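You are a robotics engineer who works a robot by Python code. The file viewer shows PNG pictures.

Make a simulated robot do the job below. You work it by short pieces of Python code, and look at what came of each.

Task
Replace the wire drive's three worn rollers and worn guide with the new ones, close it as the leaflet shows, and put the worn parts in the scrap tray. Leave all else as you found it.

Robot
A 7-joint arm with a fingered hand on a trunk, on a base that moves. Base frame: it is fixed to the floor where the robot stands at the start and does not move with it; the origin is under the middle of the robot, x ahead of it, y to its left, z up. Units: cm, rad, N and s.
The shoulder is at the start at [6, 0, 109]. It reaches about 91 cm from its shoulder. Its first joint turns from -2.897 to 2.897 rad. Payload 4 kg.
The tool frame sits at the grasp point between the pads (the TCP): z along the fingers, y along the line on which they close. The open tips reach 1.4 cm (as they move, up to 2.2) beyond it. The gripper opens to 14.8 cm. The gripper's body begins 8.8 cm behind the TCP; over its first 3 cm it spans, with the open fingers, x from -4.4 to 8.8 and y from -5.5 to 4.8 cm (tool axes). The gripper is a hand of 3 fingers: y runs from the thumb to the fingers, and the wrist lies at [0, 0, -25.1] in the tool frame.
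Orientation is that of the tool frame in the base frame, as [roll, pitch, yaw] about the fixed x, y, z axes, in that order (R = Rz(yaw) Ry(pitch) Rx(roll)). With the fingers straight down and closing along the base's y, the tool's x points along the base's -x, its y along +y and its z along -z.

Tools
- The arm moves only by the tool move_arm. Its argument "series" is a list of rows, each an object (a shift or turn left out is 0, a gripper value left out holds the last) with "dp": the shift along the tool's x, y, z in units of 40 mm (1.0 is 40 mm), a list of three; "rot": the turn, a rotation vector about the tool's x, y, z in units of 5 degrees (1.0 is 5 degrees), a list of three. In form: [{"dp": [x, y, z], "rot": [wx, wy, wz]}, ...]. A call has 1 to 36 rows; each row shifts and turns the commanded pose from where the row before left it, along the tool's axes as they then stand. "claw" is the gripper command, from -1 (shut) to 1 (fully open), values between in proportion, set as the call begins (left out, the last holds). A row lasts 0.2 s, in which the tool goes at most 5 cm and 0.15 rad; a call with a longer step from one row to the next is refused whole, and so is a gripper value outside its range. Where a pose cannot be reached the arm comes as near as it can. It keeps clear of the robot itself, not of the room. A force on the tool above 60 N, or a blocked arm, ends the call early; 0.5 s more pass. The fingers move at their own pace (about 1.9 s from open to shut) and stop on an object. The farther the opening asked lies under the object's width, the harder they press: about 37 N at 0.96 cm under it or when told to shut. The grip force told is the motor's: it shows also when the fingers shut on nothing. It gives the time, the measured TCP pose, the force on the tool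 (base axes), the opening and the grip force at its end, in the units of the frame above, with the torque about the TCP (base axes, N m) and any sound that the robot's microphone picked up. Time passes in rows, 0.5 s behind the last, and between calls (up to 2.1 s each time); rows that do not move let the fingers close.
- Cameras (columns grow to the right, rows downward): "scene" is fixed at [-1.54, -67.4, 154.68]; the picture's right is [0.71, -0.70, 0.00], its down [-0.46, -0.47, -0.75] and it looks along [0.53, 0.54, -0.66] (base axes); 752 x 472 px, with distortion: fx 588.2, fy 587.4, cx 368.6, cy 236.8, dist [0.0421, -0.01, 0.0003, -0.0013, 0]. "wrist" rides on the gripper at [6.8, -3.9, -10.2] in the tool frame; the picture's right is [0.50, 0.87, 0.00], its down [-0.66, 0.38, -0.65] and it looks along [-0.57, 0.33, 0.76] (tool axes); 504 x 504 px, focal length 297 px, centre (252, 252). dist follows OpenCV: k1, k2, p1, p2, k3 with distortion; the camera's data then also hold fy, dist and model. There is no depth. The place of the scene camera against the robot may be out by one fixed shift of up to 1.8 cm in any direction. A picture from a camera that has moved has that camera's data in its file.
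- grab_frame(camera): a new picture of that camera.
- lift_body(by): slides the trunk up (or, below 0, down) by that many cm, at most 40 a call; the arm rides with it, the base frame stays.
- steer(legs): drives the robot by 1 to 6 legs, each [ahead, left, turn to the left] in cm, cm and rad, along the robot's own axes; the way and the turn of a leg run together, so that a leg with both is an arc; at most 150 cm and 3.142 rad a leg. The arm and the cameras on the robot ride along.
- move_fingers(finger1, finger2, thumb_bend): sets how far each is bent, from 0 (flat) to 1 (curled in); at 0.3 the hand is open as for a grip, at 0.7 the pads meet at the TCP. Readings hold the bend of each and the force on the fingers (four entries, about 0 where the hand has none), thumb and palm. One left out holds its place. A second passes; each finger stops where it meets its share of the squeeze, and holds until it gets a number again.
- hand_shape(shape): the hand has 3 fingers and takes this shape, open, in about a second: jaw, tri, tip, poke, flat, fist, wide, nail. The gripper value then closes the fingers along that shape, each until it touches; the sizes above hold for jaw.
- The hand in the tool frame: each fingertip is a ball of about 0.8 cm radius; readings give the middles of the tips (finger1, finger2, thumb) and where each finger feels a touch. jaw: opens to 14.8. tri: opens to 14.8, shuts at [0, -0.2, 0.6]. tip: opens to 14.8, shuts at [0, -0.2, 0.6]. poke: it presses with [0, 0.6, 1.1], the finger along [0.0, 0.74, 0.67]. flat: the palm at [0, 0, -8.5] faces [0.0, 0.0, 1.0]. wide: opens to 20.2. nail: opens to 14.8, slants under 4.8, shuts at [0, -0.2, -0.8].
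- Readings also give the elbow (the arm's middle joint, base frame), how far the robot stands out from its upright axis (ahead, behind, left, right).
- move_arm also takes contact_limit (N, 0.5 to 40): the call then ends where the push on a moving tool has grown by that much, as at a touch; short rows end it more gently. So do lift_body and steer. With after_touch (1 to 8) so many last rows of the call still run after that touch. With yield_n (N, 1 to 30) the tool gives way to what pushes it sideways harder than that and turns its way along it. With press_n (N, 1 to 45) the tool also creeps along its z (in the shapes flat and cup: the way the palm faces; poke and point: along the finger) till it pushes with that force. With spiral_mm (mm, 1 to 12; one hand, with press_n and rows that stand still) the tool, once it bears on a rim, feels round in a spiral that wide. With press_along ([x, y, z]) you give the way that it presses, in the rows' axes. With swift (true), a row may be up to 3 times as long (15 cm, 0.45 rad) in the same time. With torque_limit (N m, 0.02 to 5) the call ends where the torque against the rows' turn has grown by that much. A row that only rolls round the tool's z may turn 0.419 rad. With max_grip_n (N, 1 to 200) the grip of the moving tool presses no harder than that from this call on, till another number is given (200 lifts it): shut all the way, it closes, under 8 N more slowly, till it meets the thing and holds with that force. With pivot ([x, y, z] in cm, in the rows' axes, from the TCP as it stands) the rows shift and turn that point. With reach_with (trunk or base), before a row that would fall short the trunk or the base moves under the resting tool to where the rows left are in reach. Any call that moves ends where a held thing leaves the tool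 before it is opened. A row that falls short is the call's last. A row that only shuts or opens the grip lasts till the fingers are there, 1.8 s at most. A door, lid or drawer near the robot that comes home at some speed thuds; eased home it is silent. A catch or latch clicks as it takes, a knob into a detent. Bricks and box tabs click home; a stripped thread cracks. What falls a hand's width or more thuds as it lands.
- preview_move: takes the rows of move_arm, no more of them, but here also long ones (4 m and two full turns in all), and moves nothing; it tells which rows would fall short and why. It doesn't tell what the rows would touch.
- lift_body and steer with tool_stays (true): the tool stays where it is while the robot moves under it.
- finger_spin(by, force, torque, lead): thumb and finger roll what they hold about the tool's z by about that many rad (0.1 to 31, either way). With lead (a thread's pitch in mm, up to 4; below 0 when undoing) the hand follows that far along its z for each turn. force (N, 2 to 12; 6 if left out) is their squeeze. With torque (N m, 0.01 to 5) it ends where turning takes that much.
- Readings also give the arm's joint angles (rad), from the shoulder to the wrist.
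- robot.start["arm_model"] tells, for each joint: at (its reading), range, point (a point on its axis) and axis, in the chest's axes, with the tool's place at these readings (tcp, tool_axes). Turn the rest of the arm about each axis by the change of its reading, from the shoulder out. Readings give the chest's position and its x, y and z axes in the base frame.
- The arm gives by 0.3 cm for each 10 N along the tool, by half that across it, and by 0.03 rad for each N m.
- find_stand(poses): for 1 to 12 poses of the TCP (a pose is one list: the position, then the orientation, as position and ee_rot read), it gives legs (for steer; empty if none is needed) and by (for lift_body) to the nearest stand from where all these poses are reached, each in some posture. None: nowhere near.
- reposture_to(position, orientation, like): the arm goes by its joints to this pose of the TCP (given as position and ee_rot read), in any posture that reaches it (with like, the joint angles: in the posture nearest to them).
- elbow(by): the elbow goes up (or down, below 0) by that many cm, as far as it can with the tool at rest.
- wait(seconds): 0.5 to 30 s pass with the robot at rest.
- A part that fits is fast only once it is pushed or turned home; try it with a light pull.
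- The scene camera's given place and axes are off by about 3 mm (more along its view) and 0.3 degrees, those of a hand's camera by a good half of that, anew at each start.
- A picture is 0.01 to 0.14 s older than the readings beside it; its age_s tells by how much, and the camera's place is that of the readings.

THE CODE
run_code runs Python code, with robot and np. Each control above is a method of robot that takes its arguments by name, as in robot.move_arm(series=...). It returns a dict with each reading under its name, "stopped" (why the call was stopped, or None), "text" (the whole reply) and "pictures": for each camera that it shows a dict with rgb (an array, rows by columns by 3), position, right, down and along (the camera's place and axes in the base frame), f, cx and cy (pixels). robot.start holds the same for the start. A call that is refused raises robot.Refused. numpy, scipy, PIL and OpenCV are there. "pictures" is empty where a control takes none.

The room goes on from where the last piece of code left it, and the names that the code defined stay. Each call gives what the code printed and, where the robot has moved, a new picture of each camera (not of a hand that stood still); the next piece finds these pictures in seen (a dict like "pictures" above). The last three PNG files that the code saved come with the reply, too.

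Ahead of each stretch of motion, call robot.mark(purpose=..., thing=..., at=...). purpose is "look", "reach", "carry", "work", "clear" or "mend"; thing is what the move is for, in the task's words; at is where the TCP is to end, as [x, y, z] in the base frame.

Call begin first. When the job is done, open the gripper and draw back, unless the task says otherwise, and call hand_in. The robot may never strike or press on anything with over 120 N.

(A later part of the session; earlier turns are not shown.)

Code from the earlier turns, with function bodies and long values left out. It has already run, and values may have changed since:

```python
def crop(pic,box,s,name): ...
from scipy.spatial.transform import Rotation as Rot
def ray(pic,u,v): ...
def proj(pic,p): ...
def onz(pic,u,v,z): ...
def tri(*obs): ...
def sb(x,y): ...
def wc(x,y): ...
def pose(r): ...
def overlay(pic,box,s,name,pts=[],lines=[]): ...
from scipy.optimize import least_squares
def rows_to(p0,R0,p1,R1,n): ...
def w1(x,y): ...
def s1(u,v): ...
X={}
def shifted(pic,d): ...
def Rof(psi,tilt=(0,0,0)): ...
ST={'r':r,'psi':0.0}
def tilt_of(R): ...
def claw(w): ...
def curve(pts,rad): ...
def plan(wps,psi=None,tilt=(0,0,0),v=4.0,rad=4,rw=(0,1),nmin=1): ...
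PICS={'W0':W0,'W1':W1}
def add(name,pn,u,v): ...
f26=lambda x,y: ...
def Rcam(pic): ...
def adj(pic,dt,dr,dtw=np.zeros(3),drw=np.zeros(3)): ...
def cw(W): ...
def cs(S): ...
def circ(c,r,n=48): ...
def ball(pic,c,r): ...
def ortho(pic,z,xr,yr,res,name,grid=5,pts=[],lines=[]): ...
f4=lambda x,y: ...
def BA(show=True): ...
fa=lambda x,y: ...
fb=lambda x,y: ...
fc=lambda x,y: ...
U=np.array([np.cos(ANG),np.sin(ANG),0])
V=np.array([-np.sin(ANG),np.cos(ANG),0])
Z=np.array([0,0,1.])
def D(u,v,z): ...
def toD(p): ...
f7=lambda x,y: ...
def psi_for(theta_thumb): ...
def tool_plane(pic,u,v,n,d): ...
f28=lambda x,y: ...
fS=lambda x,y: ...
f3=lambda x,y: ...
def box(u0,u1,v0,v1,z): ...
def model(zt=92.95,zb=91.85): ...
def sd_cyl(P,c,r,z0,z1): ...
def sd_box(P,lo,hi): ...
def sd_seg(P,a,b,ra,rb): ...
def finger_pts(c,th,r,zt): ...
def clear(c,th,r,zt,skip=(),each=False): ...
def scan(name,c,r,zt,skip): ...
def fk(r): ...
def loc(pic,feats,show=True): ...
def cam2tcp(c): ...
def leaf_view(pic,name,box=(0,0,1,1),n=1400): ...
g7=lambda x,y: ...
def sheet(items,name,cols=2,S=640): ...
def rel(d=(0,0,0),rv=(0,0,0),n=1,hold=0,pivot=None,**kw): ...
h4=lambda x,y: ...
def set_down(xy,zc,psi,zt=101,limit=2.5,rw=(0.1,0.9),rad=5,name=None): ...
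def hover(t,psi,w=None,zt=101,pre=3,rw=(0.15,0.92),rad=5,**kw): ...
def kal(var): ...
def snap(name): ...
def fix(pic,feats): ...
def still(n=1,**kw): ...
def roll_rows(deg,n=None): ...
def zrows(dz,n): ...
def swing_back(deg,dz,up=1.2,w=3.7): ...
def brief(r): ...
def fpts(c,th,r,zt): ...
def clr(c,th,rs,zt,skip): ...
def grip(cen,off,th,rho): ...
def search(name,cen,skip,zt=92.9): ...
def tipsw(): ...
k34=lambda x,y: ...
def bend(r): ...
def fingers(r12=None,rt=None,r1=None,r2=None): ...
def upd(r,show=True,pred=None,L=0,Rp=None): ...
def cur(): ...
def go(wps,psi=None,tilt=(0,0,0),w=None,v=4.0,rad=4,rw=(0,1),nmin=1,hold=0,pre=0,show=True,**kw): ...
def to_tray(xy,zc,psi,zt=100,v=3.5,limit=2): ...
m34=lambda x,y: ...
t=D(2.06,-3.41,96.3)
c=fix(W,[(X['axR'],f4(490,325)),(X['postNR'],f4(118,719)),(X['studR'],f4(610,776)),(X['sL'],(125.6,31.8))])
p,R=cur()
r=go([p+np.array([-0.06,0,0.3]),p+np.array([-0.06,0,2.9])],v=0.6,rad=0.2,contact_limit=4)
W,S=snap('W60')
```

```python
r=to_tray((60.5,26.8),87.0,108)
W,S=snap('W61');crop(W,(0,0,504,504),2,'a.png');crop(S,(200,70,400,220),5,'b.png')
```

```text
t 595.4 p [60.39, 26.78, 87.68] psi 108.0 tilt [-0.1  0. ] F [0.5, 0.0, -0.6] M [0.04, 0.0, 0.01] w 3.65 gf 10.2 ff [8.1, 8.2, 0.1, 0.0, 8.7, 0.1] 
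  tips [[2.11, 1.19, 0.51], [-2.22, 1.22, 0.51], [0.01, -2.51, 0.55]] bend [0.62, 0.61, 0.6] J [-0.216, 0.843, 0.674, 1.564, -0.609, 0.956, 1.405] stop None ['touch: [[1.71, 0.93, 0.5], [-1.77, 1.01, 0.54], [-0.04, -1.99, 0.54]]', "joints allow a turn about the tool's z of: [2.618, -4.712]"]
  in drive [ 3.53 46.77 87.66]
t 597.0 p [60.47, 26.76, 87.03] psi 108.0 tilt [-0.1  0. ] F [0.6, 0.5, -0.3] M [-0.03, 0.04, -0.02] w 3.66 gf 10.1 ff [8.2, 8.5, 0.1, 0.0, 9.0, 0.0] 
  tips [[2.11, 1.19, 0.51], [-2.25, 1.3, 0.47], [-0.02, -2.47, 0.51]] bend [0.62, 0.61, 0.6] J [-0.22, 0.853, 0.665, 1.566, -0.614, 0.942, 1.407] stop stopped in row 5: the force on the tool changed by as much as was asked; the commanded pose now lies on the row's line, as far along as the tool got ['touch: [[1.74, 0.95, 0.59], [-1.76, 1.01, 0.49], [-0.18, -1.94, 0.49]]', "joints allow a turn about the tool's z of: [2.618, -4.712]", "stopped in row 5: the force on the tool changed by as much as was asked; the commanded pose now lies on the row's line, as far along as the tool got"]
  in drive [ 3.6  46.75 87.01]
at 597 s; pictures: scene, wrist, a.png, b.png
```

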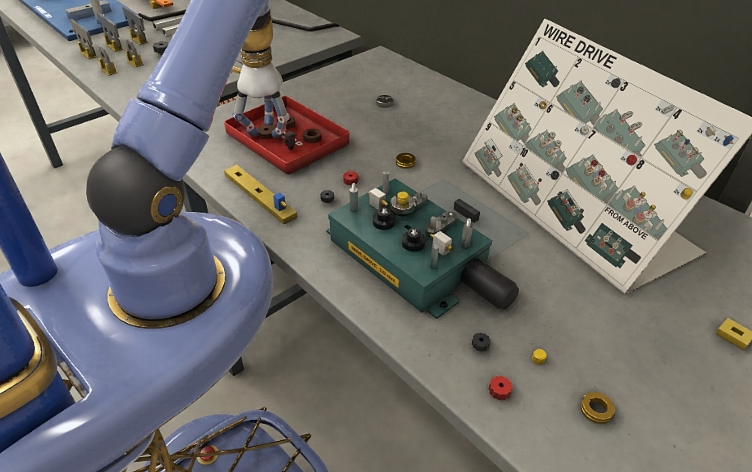

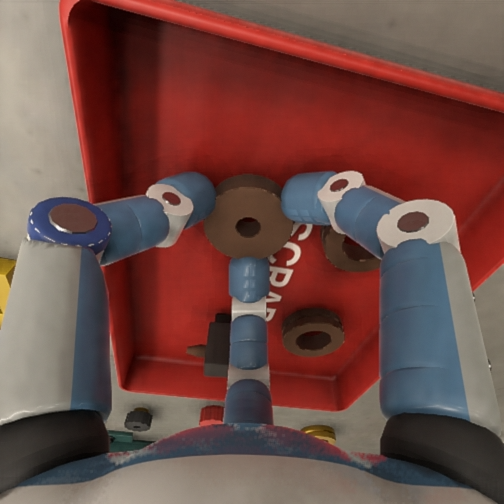

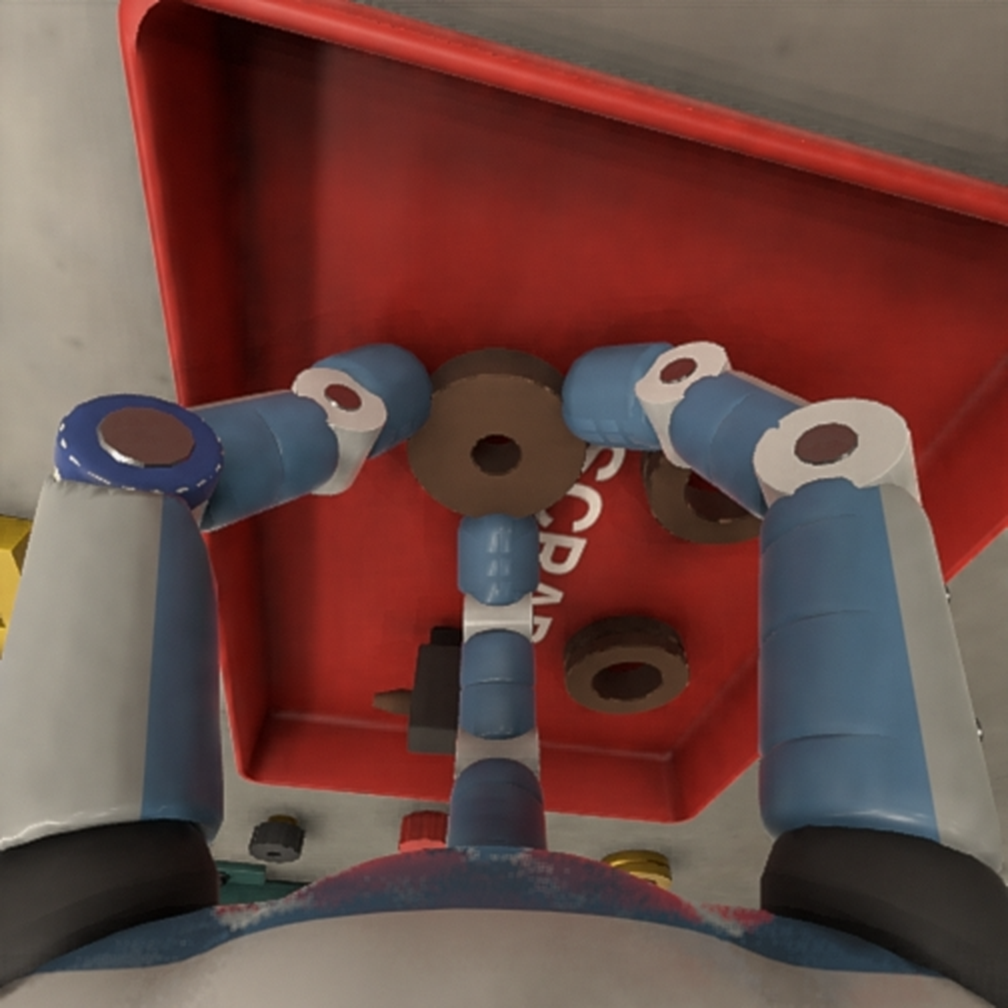

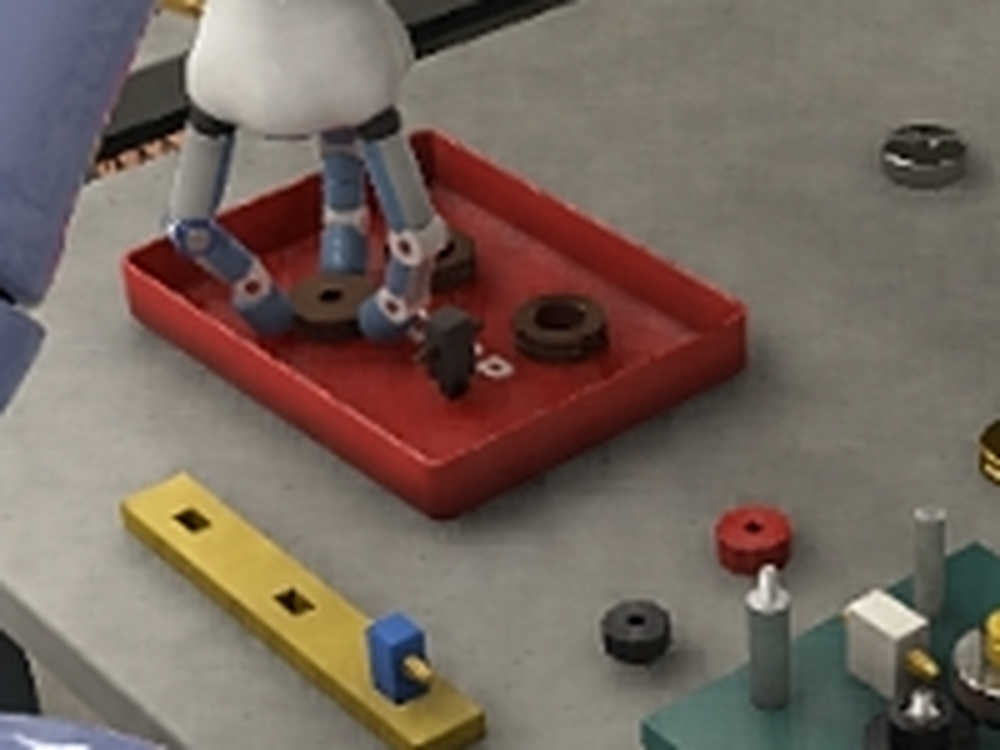

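```python
S=cs(PICS['SW56']);A=cw(PICS['W56']);B=cw(PICS['W57'])
s9=lambda x,y:(210+x/9-0.5,150+y/9-0.5);a8=lambda x,y:(150+x/8-0.5,300+y/8-0.5)
print('top',tri((S,*s9(621,411)),(A,*a8(549,441))))
print('hole far',tri((S,*s9(256,217)),(A,*a8(240,646)),(B,150,326)))
print('hole mid',tri((S,*s9(439,363)),(A,*a8(384,480))))
for z in (86.0,86.1):
    print([onz(S,*s9(*c),z).round(2).tolist() for c in [(128,188),(240,128),(782,560),(660,625)]])
crop(PICS['W57'],(260,360,330,430),12,'a.png')
for n in ['W39','W41','W53']:
    print(n,proj(cw(PICS[n]),np.array([46.3,4.3,88.8])).round(0))
crop(PICS['SW61'],(262,185,298,221),24,'b.png')
```

```text
top (array([46.06,  3.59, 88.99]), [0.01, 0.01])
hole far (array([46.85, 17.82, 86.07]), [0.05, 0.07, 0.04])
hole mid (array([46.47, 10.67, 86.18]), [0.02, 0.02])
[[45.58, 20.69, 86.0], [48.65, 20.9, 86.0], [47.51, 0.76, 86.0], [44.51, 0.86, 86.0]]
[[45.51, 20.56, 86.1], [48.57, 20.76, 86.1], [47.44, 0.66, 86.1], [44.44, 0.76, 86.1]]
W39 [112. 315.]
W41 [321. 352.]
W53 [212. 359.]
at 597 s; pictures: a.png, b.png
```

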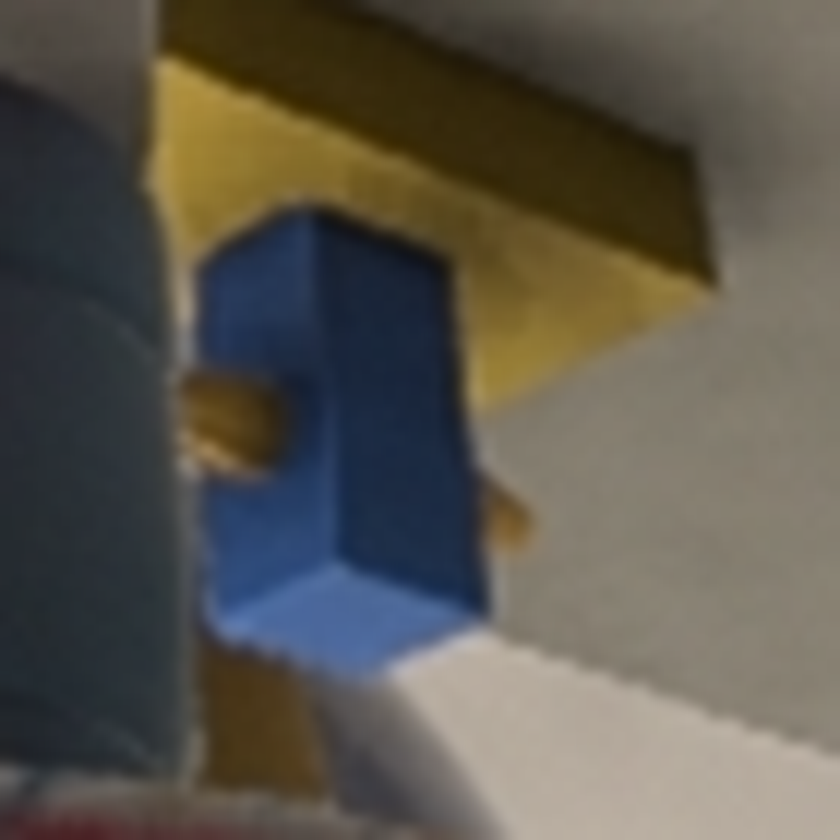

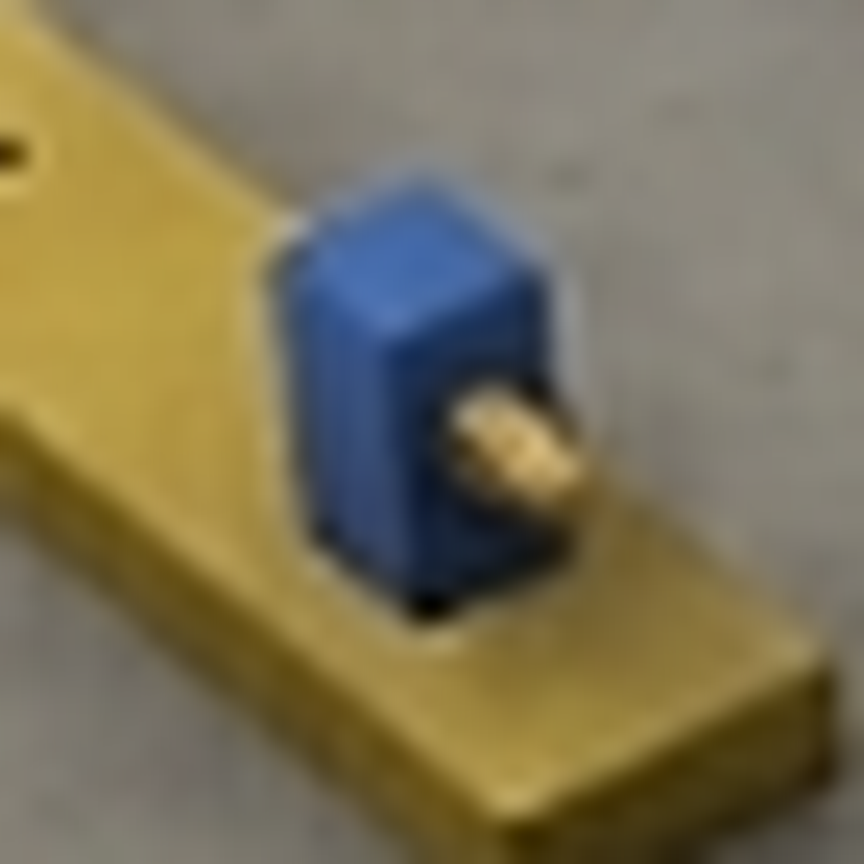

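```python
BG=np.array([46.07,3.58,88.95])
t=BG+0.72*U+np.array([0,0,3.6])
robot.mark(purpose='clear',thing='worn pressure roller',at=[60.5,26.8,95])
robot.mark(purpose='reach',thing='new guide',at=t.tolist())
r=hover(t,93.1,w=4.5,zt=96,pre=2,rad=3.5)
W,S=snap('W62');crop(W,(0,0,504,504),2,'a.png')
overlay(cw(W),(190,130,310,250),8,'b.png',lines=[np.array([BG+a*U+b*V for a,b in [(-.72,-.72),(.72,-.72),(.72,.72),(-.72,.72),(-.72,-.72)]])])
crop(S,(200,70,400,220),5,'c.png')
```

```text
t 600.9 p [46.69, 3.52, 92.69] psi 92.9 tilt [ 0.1 -0. ] F [1.1, -0.1, -0.2] M [-0.01, -0.03, 0.0] w 4.41 gf 0.0 ff [0.0, 0.0, 0.0, 0.0, 0.0, 0.0] 
  tips [[2.6, 1.58, 0.58], [-2.62, 1.53, 0.59], [-0.03, -2.99, 0.63]] bend [0.58, 0.58, 0.58] J [0.6, 0.157, 0.949, 2.431, -0.215, 0.63, 0.567] stop None ["joints allow a turn about the tool's z of: [2.443, -4.538]"]
  in drive [-8.88 22.78 92.64]
at 601 s; pictures: scene, wrist, a.png, b.png, c.png
```

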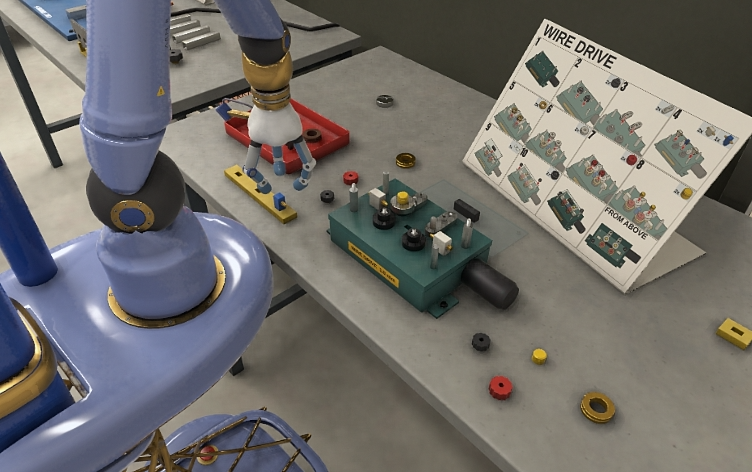

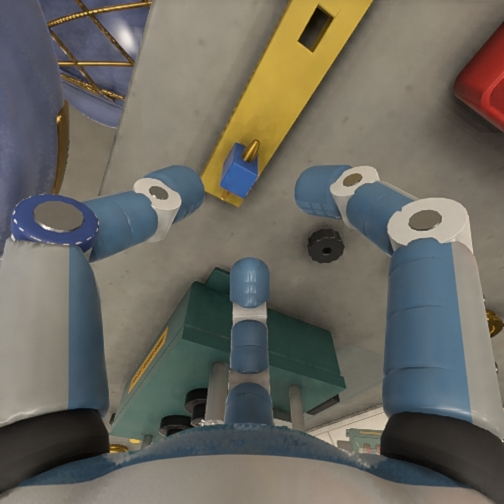

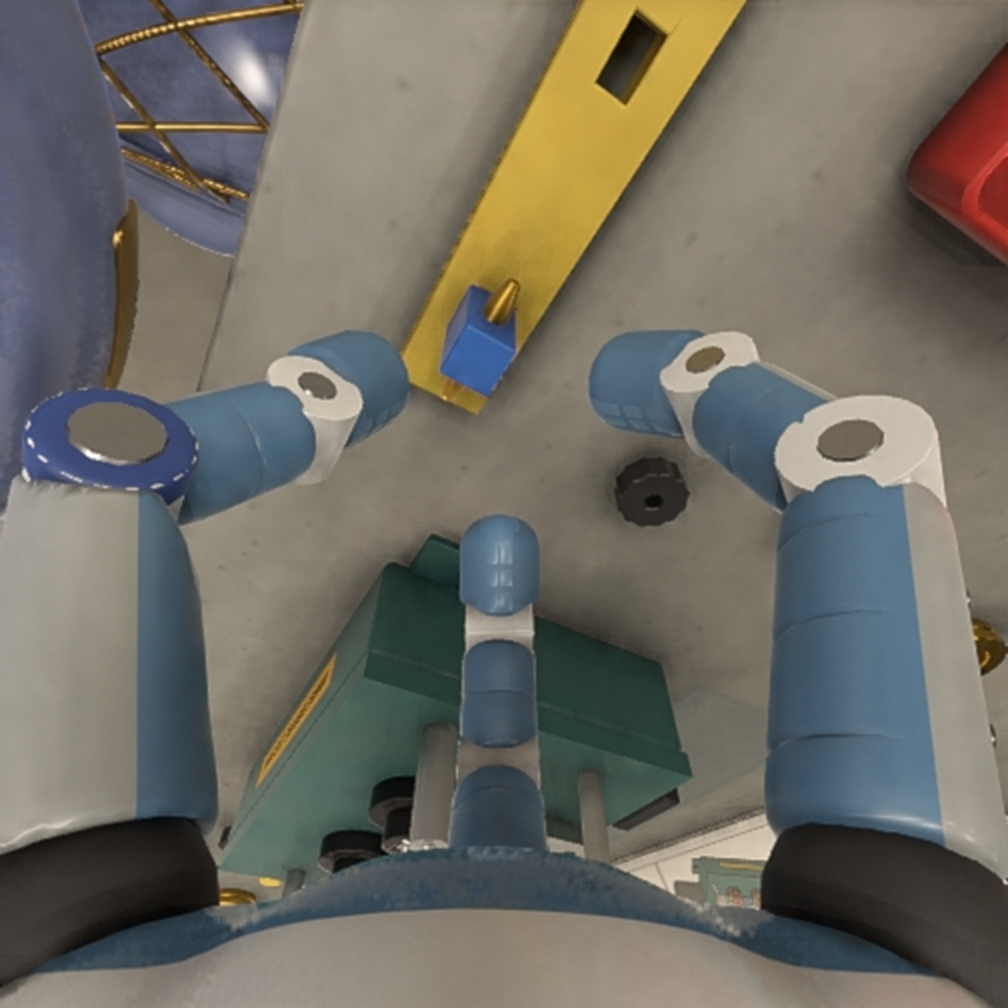

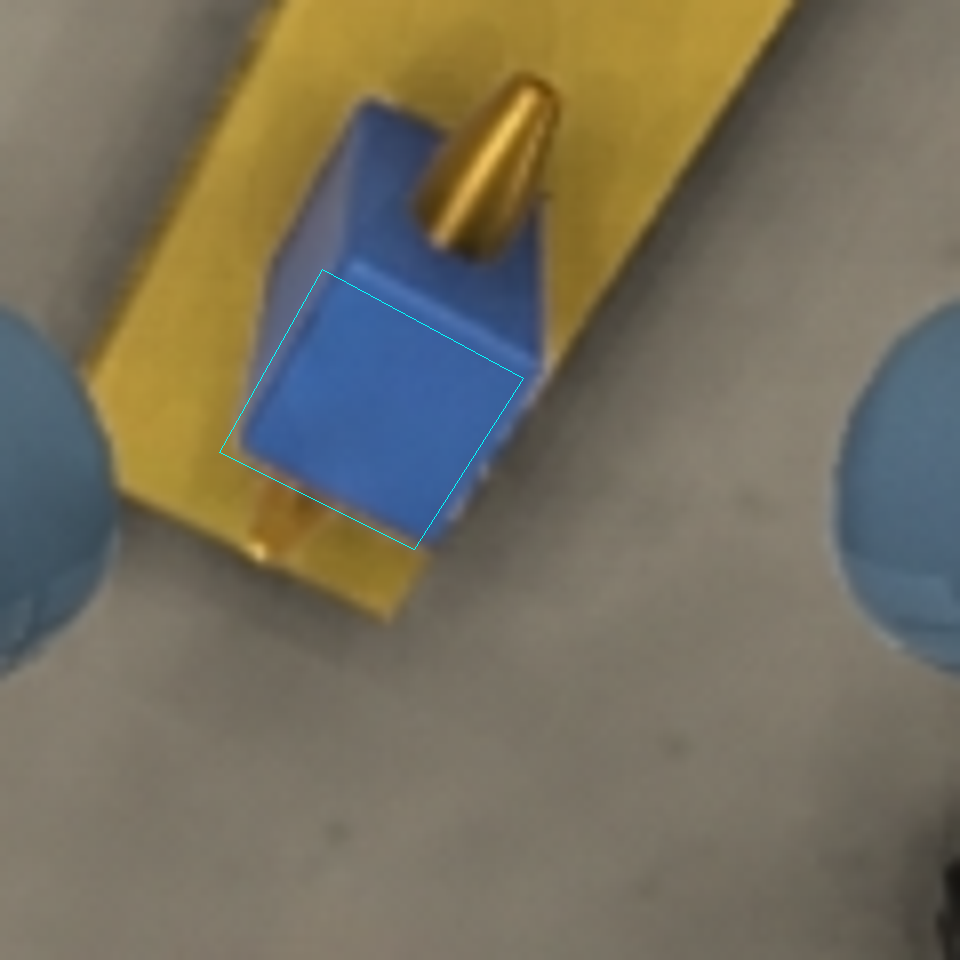

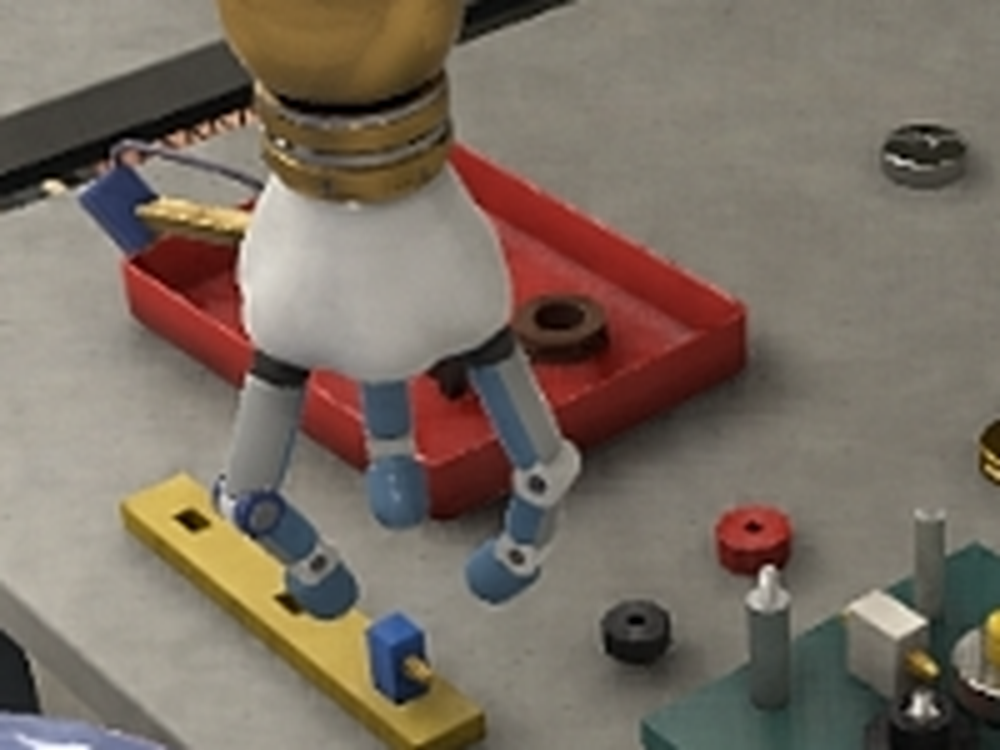

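```python
W=PICS['W62'];q=cw(W);e8=lambda x,y:(190+x/8-0.5,130+y/8-0.5)
C=np.array([onz(q,*e8(*c),88.95) for c in [(348,258),(543,366),(432,546),(238,444)]])
print(C.round(2),C.mean(0).round(2),np.linalg.norm(C-np.roll(C,1,0),axis=1).round(2))
d=(C[1]-C[0])+(C[2]-C[3]);d2=(C[0]-C[3])+(C[1]-C[2]);print(np.degrees(np.arctan2(d[1],d[0])),np.degrees(np.arctan2(-d2[0],d2[1])))
print(tri((q,*e8(390,403)),(cs(PICS['SW56']),*s9(621,411)),(cw(PICS['W56']),*a8(549,441))))
print(cam2tcp(q)[0].round(2),ST['p'].round(2),ST['c'].round(2))
```

```text
[[45.5   4.48 88.95]
 [46.9   4.39 88.95]
 [46.84  2.9  88.95]
 [45.39  3.01 88.95]] [46.16  3.69 88.95] [1.47 1.4  1.49 1.45]
-3.922412491699523 -3.143046939463056
(array([46.1 ,  3.68, 88.93]), [0.06, 0.03, 0.06])
[46.88  3.43 92.65] [46.77  3.46 92.64] [46.77  3.48 92.62]
at 601 s; pictures: none, as the robot has not moved
```

```python
p,R=cur();t=p+np.array([0.0,0.22,-3.45])
robot.mark(purpose='reach',thing='new guide',at=t.tolist())
r=go([p+np.array([0,0.22,-1.2]),t],psi=93.1,v=0.9,rad=0.6,contact_limit=3,max_grip_n=16)
r=fingers(1.25,2.55)
W,S=snap('W63');crop(W,(190,150,310,270),8,'a.png')
q=cw(W);print(cam2tcp(q)[0].round(2))
```

```text
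t 603.0 p [46.87, 3.77, 88.75] psi 92.9 tilt [ 0.1 -0. ] F [-0.5, 0.2, -0.8] M [0.03, -0.02, 0.01] w 4.41 gf 0.1 ff [0.1, 0.0, 0.0, 0.0, 0.0, 0.1] 
  tips [[2.6, 1.58, 0.58], [-2.62, 1.53, 0.59], [-0.03, -2.99, 0.63]] bend [0.58, 0.58, 0.58] J [0.478, 0.3, 0.855, 2.456, -0.452, 0.531, 0.803] stop None ["joints allow a turn about the tool's z of: [2.618, -4.538]"]
  in drive [-8.76 23.05 88.77]
t 604.1 p [46.86, 3.77, 88.76] psi 92.9 tilt [ 0.1 -0. ] F [-0.4, -0.4, -0.6] M [-0.01, 0.0, 0.03] w 2.12 gf 0.0 ff [0.1, 0.1, 0.0, 0.1, 0.1, 0.0] 
  tips [[1.15, 0.69, 0.51], [-1.17, 0.75, 0.65], [0.0, -2.74, 0.55]] bend [0.66, 0.66, 0.6] J [0.478, 0.3, 0.855, 2.456, -0.452, 0.531, 0.803] stop None ['mean force: [-0.15, 0.01, -0.1]']
[46.91  3.87 88.9 ]
at 604 s; pictures: scene, wrist, a.png
```

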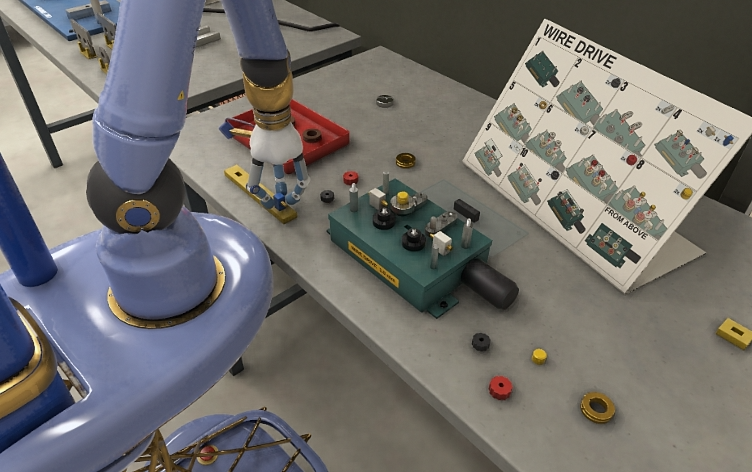

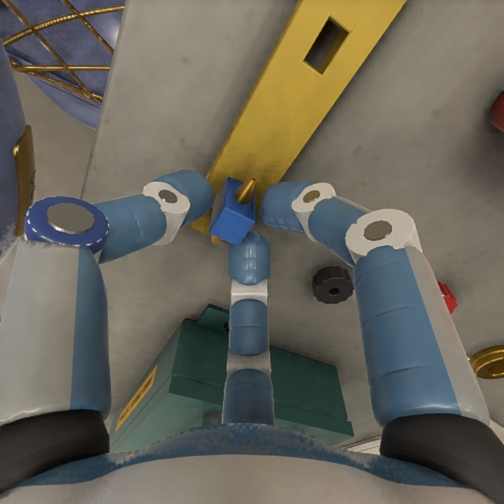

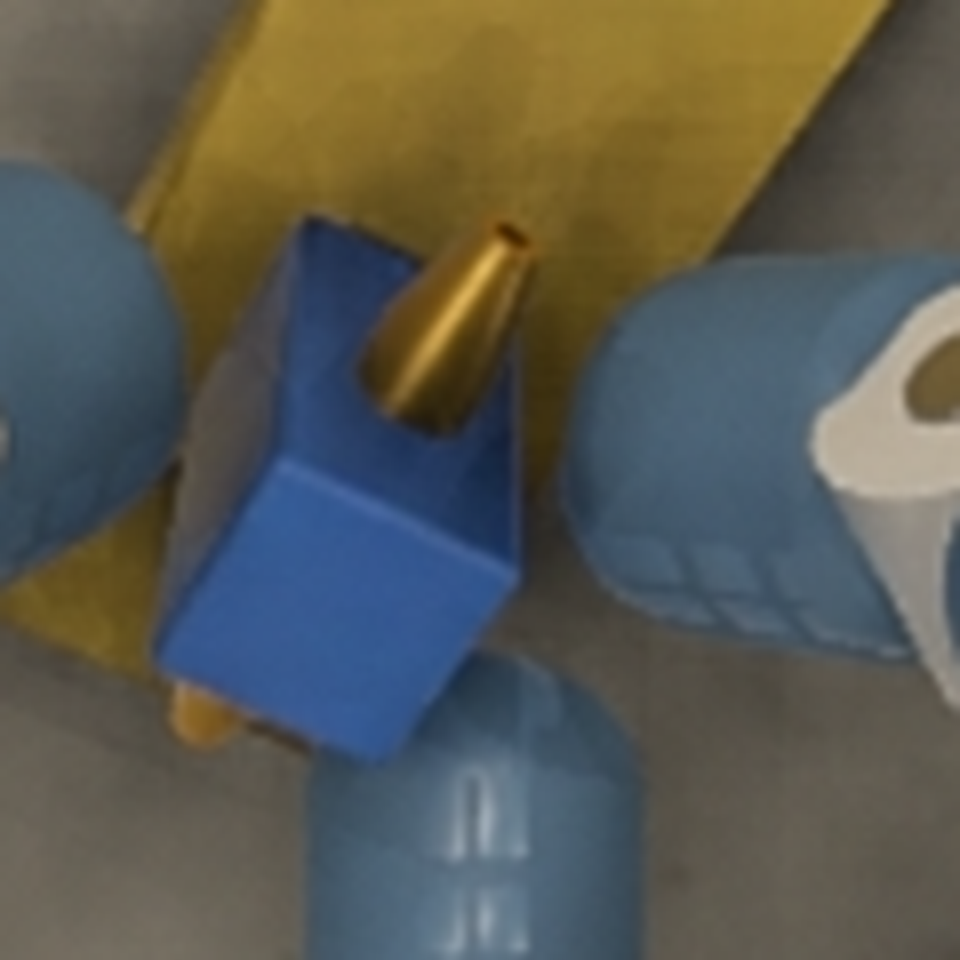

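```python
g8=lambda x,y:(190+x/8-0.5,150+y/8-0.5)
def toolcam(W):
    q=cw(W);p,R=cam2tcp(q);c=dict(q)
    for k in ('right','down','along'): c[k]=R.T@np.array(q[k])
    c['position']=R.T@(np.array(q['position'])-p);return c
def fit_guide(W,obs,x0=None,show=True):
    """obs: list of (local point,(u,v)); local frame = tool axes, origin at the top face's middle"""
    c=toolcam(W)
    P_=lambda x,l:x[:3]+Rot.from_rotvec(x[3:]).apply(l)
    f=lambda x:np.r_[np.concatenate([proj(c,P_(x,np.array(l,float)))-uv for l,uv in obs])/0.3,x[3:]/0.06]
    o=least_squares(f,[0,-.7,0,0,0,0]);x=o.x
    if show: print('top',x[:3].round(2),'rot deg',np.degrees(x[3:]).round(1),'res',(o.fun[:-3]*.3).round(1),'peg end',P_(x,np.array([0,0,3.8])).round(2))
    return x
h=0.725
obs=[((h,-h,0),g8(282,461)),((h,h,0),g8(520,575)),((-h,h,0),g8(382,768)),((-h,-h,0),g8(155,661)),((h,-h,2.78),g8(306,214))]
x=fit_guide(PICS['W63'],obs)
print(ST['r']['text'])
```

```text
top [-0.17 -0.72  0.12] rot deg [ 0.5 -1.4  1.4] res [-0.3 -0.2  0.2  0.7  0.5 -0.4 -0.2 -0.3 -0.2  0.2] peg end [-0.26 -0.75  3.92]
t: 604.1
position: [46.86, 3.77, 88.76]
ee_rot: [3.141, -0.001, 1.52]
force: [-0.4, -0.4, -0.6]
mean force: [-0.15, 0.01, -0.1]
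moment: [-0.01, 0.0, 0.03]
gripper_width: 2.12
finger_force: 0.0
shape: fingers
bend: [0.66, 0.66, 0.6]
finger forces: [0.1, 0.1, 0.0, 0.1, 0.1, 0.0]
fingertips: [[1.15, 0.69, 0.51], [-1.17, 0.75, 0.65], [0.0, -2.74, 0.55]]
joint angles: [0.478, 0.3, 0.855, 2.456, -0.452, 0.531, 0.803]
elbow: [31.7, -8.31, 140.29]
trunk travel left (down, up): [-52.3, 6.7]
robot x, y, heading: [13.22, -5.03, -0.003]
stands out: [39.0, 32.2, 31.1, 31.1]
chest position: [13.53, -5.1, 108.73]
chest axes: [[1.0, -0.0001, 0.0], [0.0001, 1.0, -0.0001], [0.0, 0.0001, 1.0]]
at 604 s; pictures: none, as the robot has not moved
```

```python
r=upd(robot.move_fingers(finger1=0.715,finger2=0.715,thumb_bend=bend(1.5)),True,ST['c'])
W,S=snap('W64');crop(W,(190,150,310,270),8,'a.png')
robot.mark(purpose='carry',thing='new guide',at=D(-0.72,0,93.5).tolist())
p,R=cur();r=go([p+2.2*Z],v=0.6,contact_limit=5)
W,S=snap('W65');crop(W,(190,150,310,270),8,'b.png');crop(S,(240,160,320,230),12,'c.png')
```

```text
t 605.2 p [46.77, 3.81, 88.89] psi 92.9 tilt [0.1 0.1] F [-0.9, -0.2, 0.6] M [0.03, 0.04, -0.02] w 1.13 gf 16.1 ff [8.6, 8.1, 0.0, 0.1, 15.3, 0.0] 
  tips [[0.68, 0.6, 0.61], [-0.71, 0.57, 0.66], [-0.03, -1.83, 0.8]] bend [0.69, 0.69, 0.66] J [0.48, 0.298, 0.859, 2.456, -0.449, 0.532, 0.799] stop None ['mean force: [-0.38, 0.27, 0.92]', 'touch: [[0.65, 0.1, 0.59], [-0.57, 0.11, 0.57], [-0.01, -1.5, 0.81]]']
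t 606.8 p [46.69, 3.81, 91.22] psi 92.9 tilt [ 0.1 -0. ] F [-0.3, -0.6, 0.7] M [0.02, 0.02, -0.01] w 1.13 gf 15.7 ff [8.7, 8.2, 0.0, 0.0, 14.8, 0.0] 
  tips [[0.68, 0.6, 0.61], [-0.71, 0.57, 0.66], [0.03, -1.93, 0.87]] bend [0.69, 0.69, 0.66] J [0.574, 0.22, 0.946, 2.438, -0.318, 0.595, 0.675] stop None ['touch: [[0.59, 0.12, 0.63], [-0.52, 0.16, 0.58], [0.08, -1.54, 0.77]]', "joints allow a turn about the tool's z of: [2.618, -4.538]"]
  in drive [-8.85 23.08 91.22]
at 607 s; pictures: scene, wrist, a.png, b.png, c.png
```

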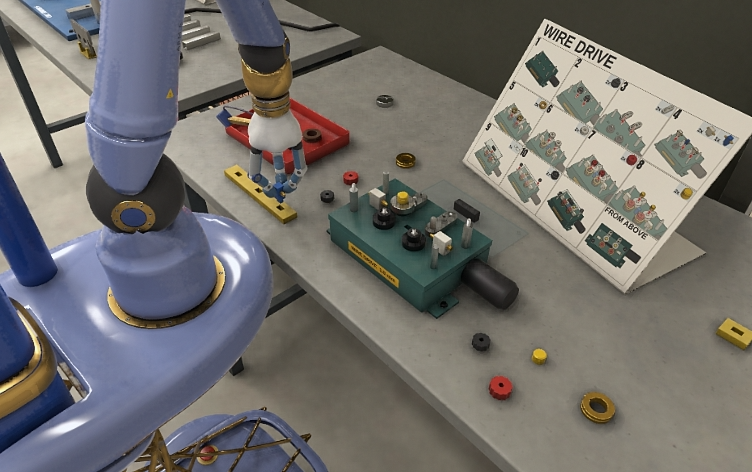

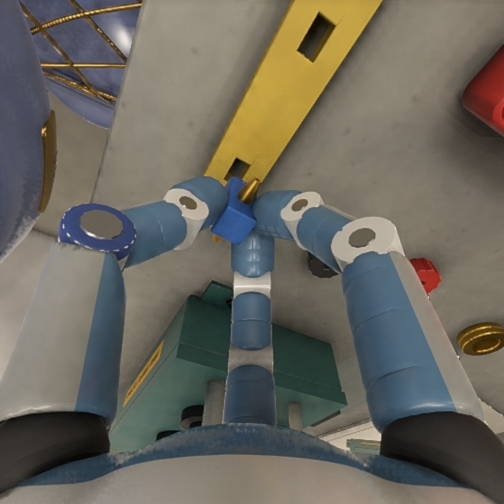

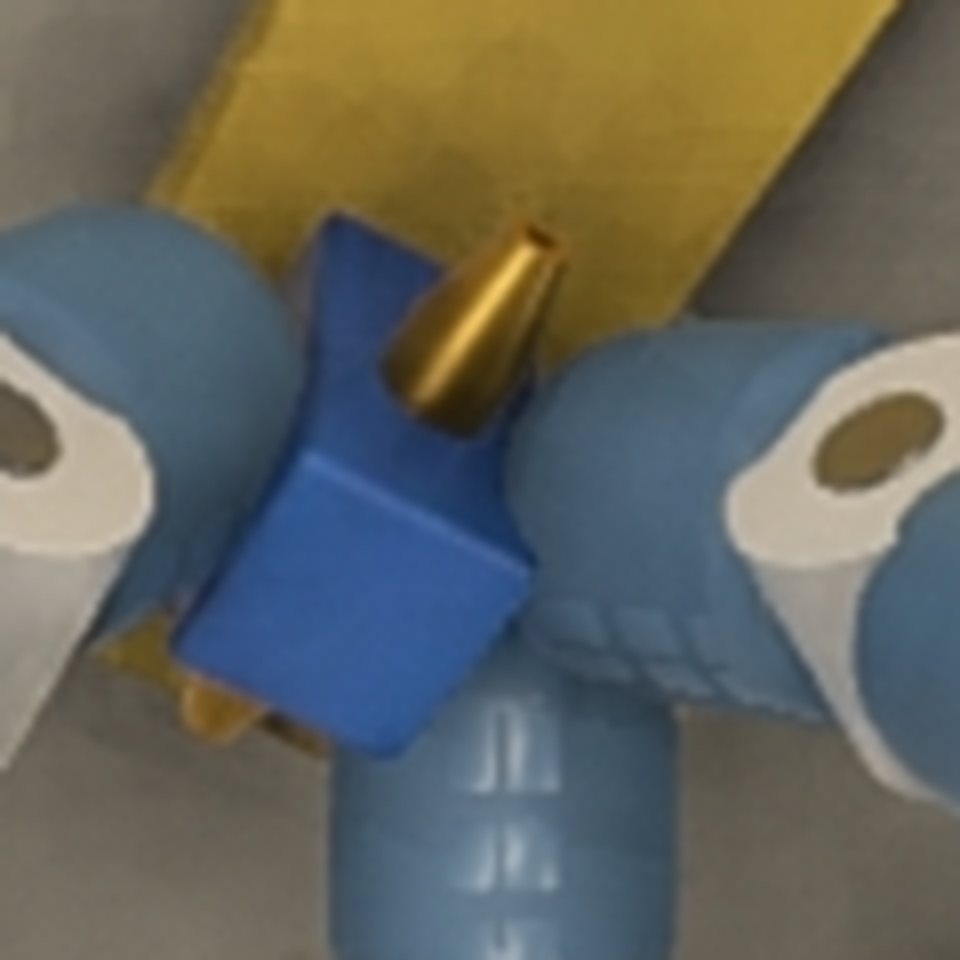

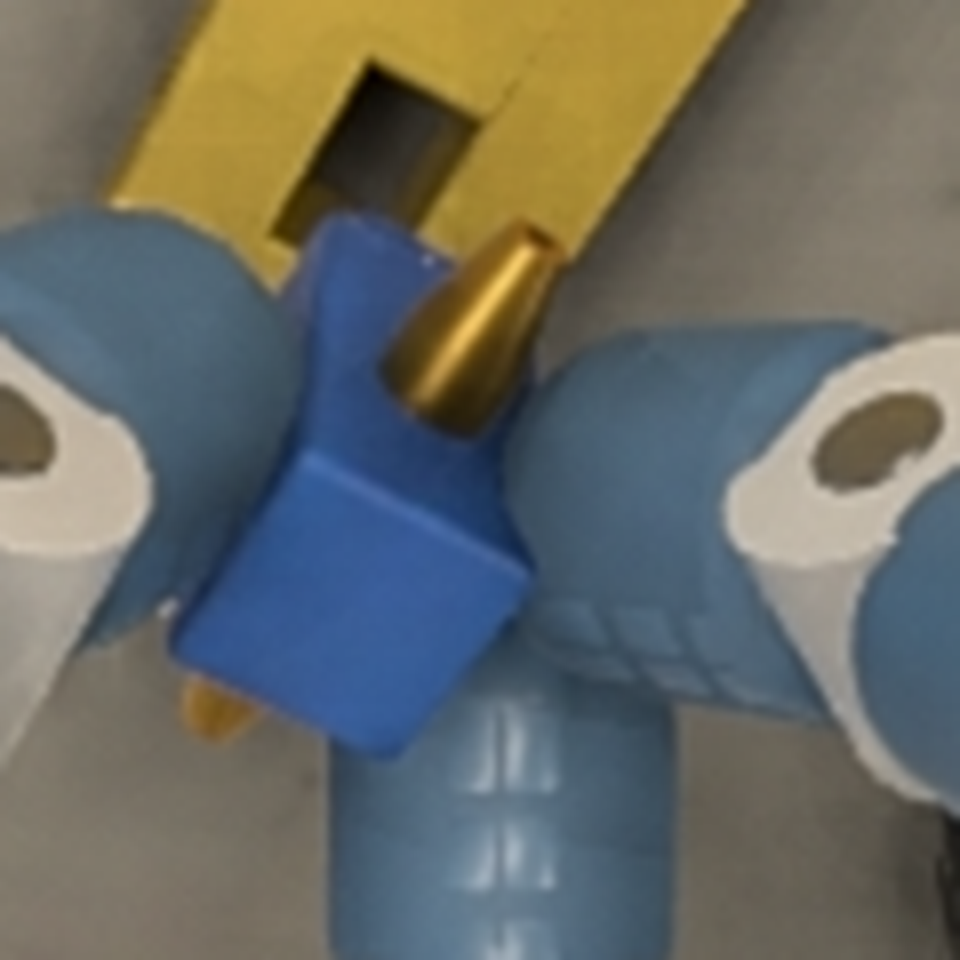

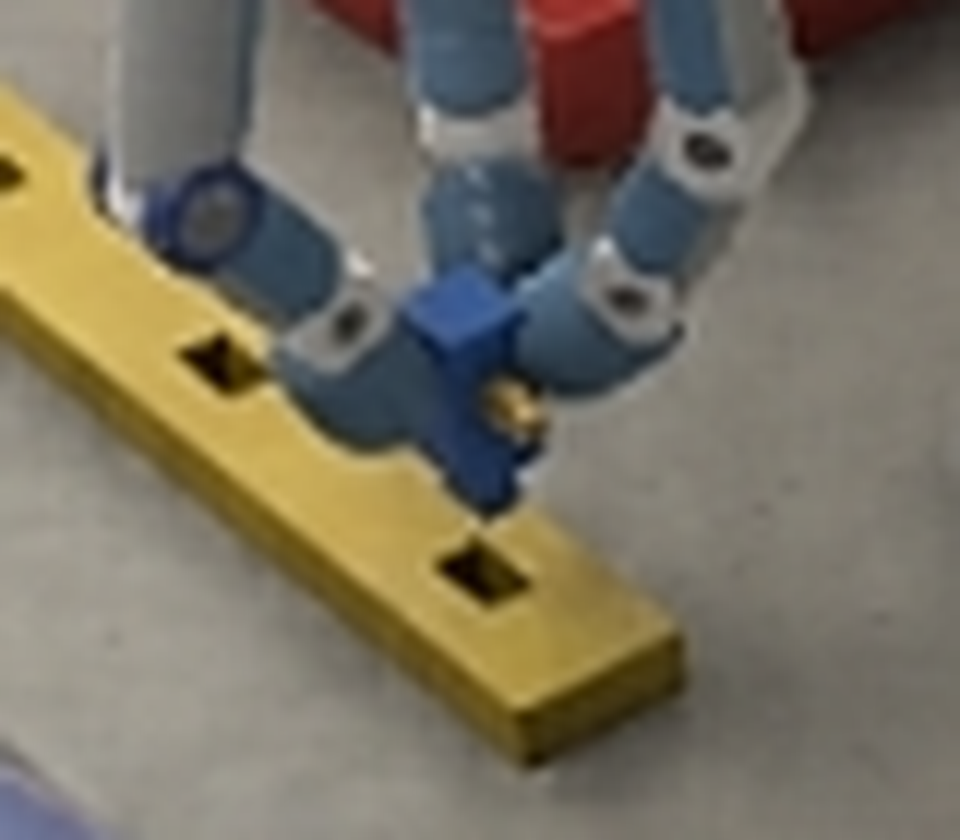

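```python
obs=[((h,-h,0),g8(308,452)),((h,h,0),g8(536,570)),((-h,h,0),g8(398,764)),((-h,-h,0),g8(170,652)),((h,-h,2.78),g8(328,212))]
x=fit_guide(PICS['W65'],obs)
c=toolcam(PICS['W65']);print(np.mean([onz(c,*uv,-0.08) for l,uv in obs[:4]],0).round(2))
t=D(-0.70,0,96.3)
p,R=cur()
r=go([[p[0],p[1],102.5],[t[0],t[1],102.5],t],psi=273.1,rad=4,rw=(0.05,0.88),v=3.5)
W,S=snap('W66');crop(W,(0,0,504,504),2,'a.png');crop(W,(190,150,310,270),8,'b.png');crop(S,(360,170,500,280),7,'c.png')
```

```text
top [-0.11 -0.64  0.17] rot deg [-0.1 -2.   2.5] res [-0.7 -0.2  0.6  0.9  0.3 -0.5  0.1 -0.4 -0.3  0.2] peg end [-0.24 -0.64  3.96]
[ 0.05 -0.72 -0.08]
t 612.7 p [53.75, -19.88, 96.43] psi 273.2 tilt [ 0.1 -0. ] F [-0.1, 0.4, -0.5] M [-0.02, 0.0, -0.01] w 1.12 gf 16.6 ff [8.8, 8.8, 0.0, 0.1, 14.8, 0.0] 
  tips [[0.68, 0.6, 0.61], [-0.71, 0.57, 0.66], [0.03, -1.93, 0.87]] bend [0.69, 0.7, 0.66] J [1.012, 0.278, 0.686, 2.098, -0.236, 0.84, 3.011] stop None ['touch: [[0.6, 0.03, 0.65], [-0.61, 0.15, 0.62], [0.04, -1.51, 0.68]]', "joints allow a turn about the tool's z of: [0.0, -6.283]"]
  in drive [-0.59 -0.15 96.39]
at 613 s; pictures: scene, wrist, a.png, b.png, c.png
```

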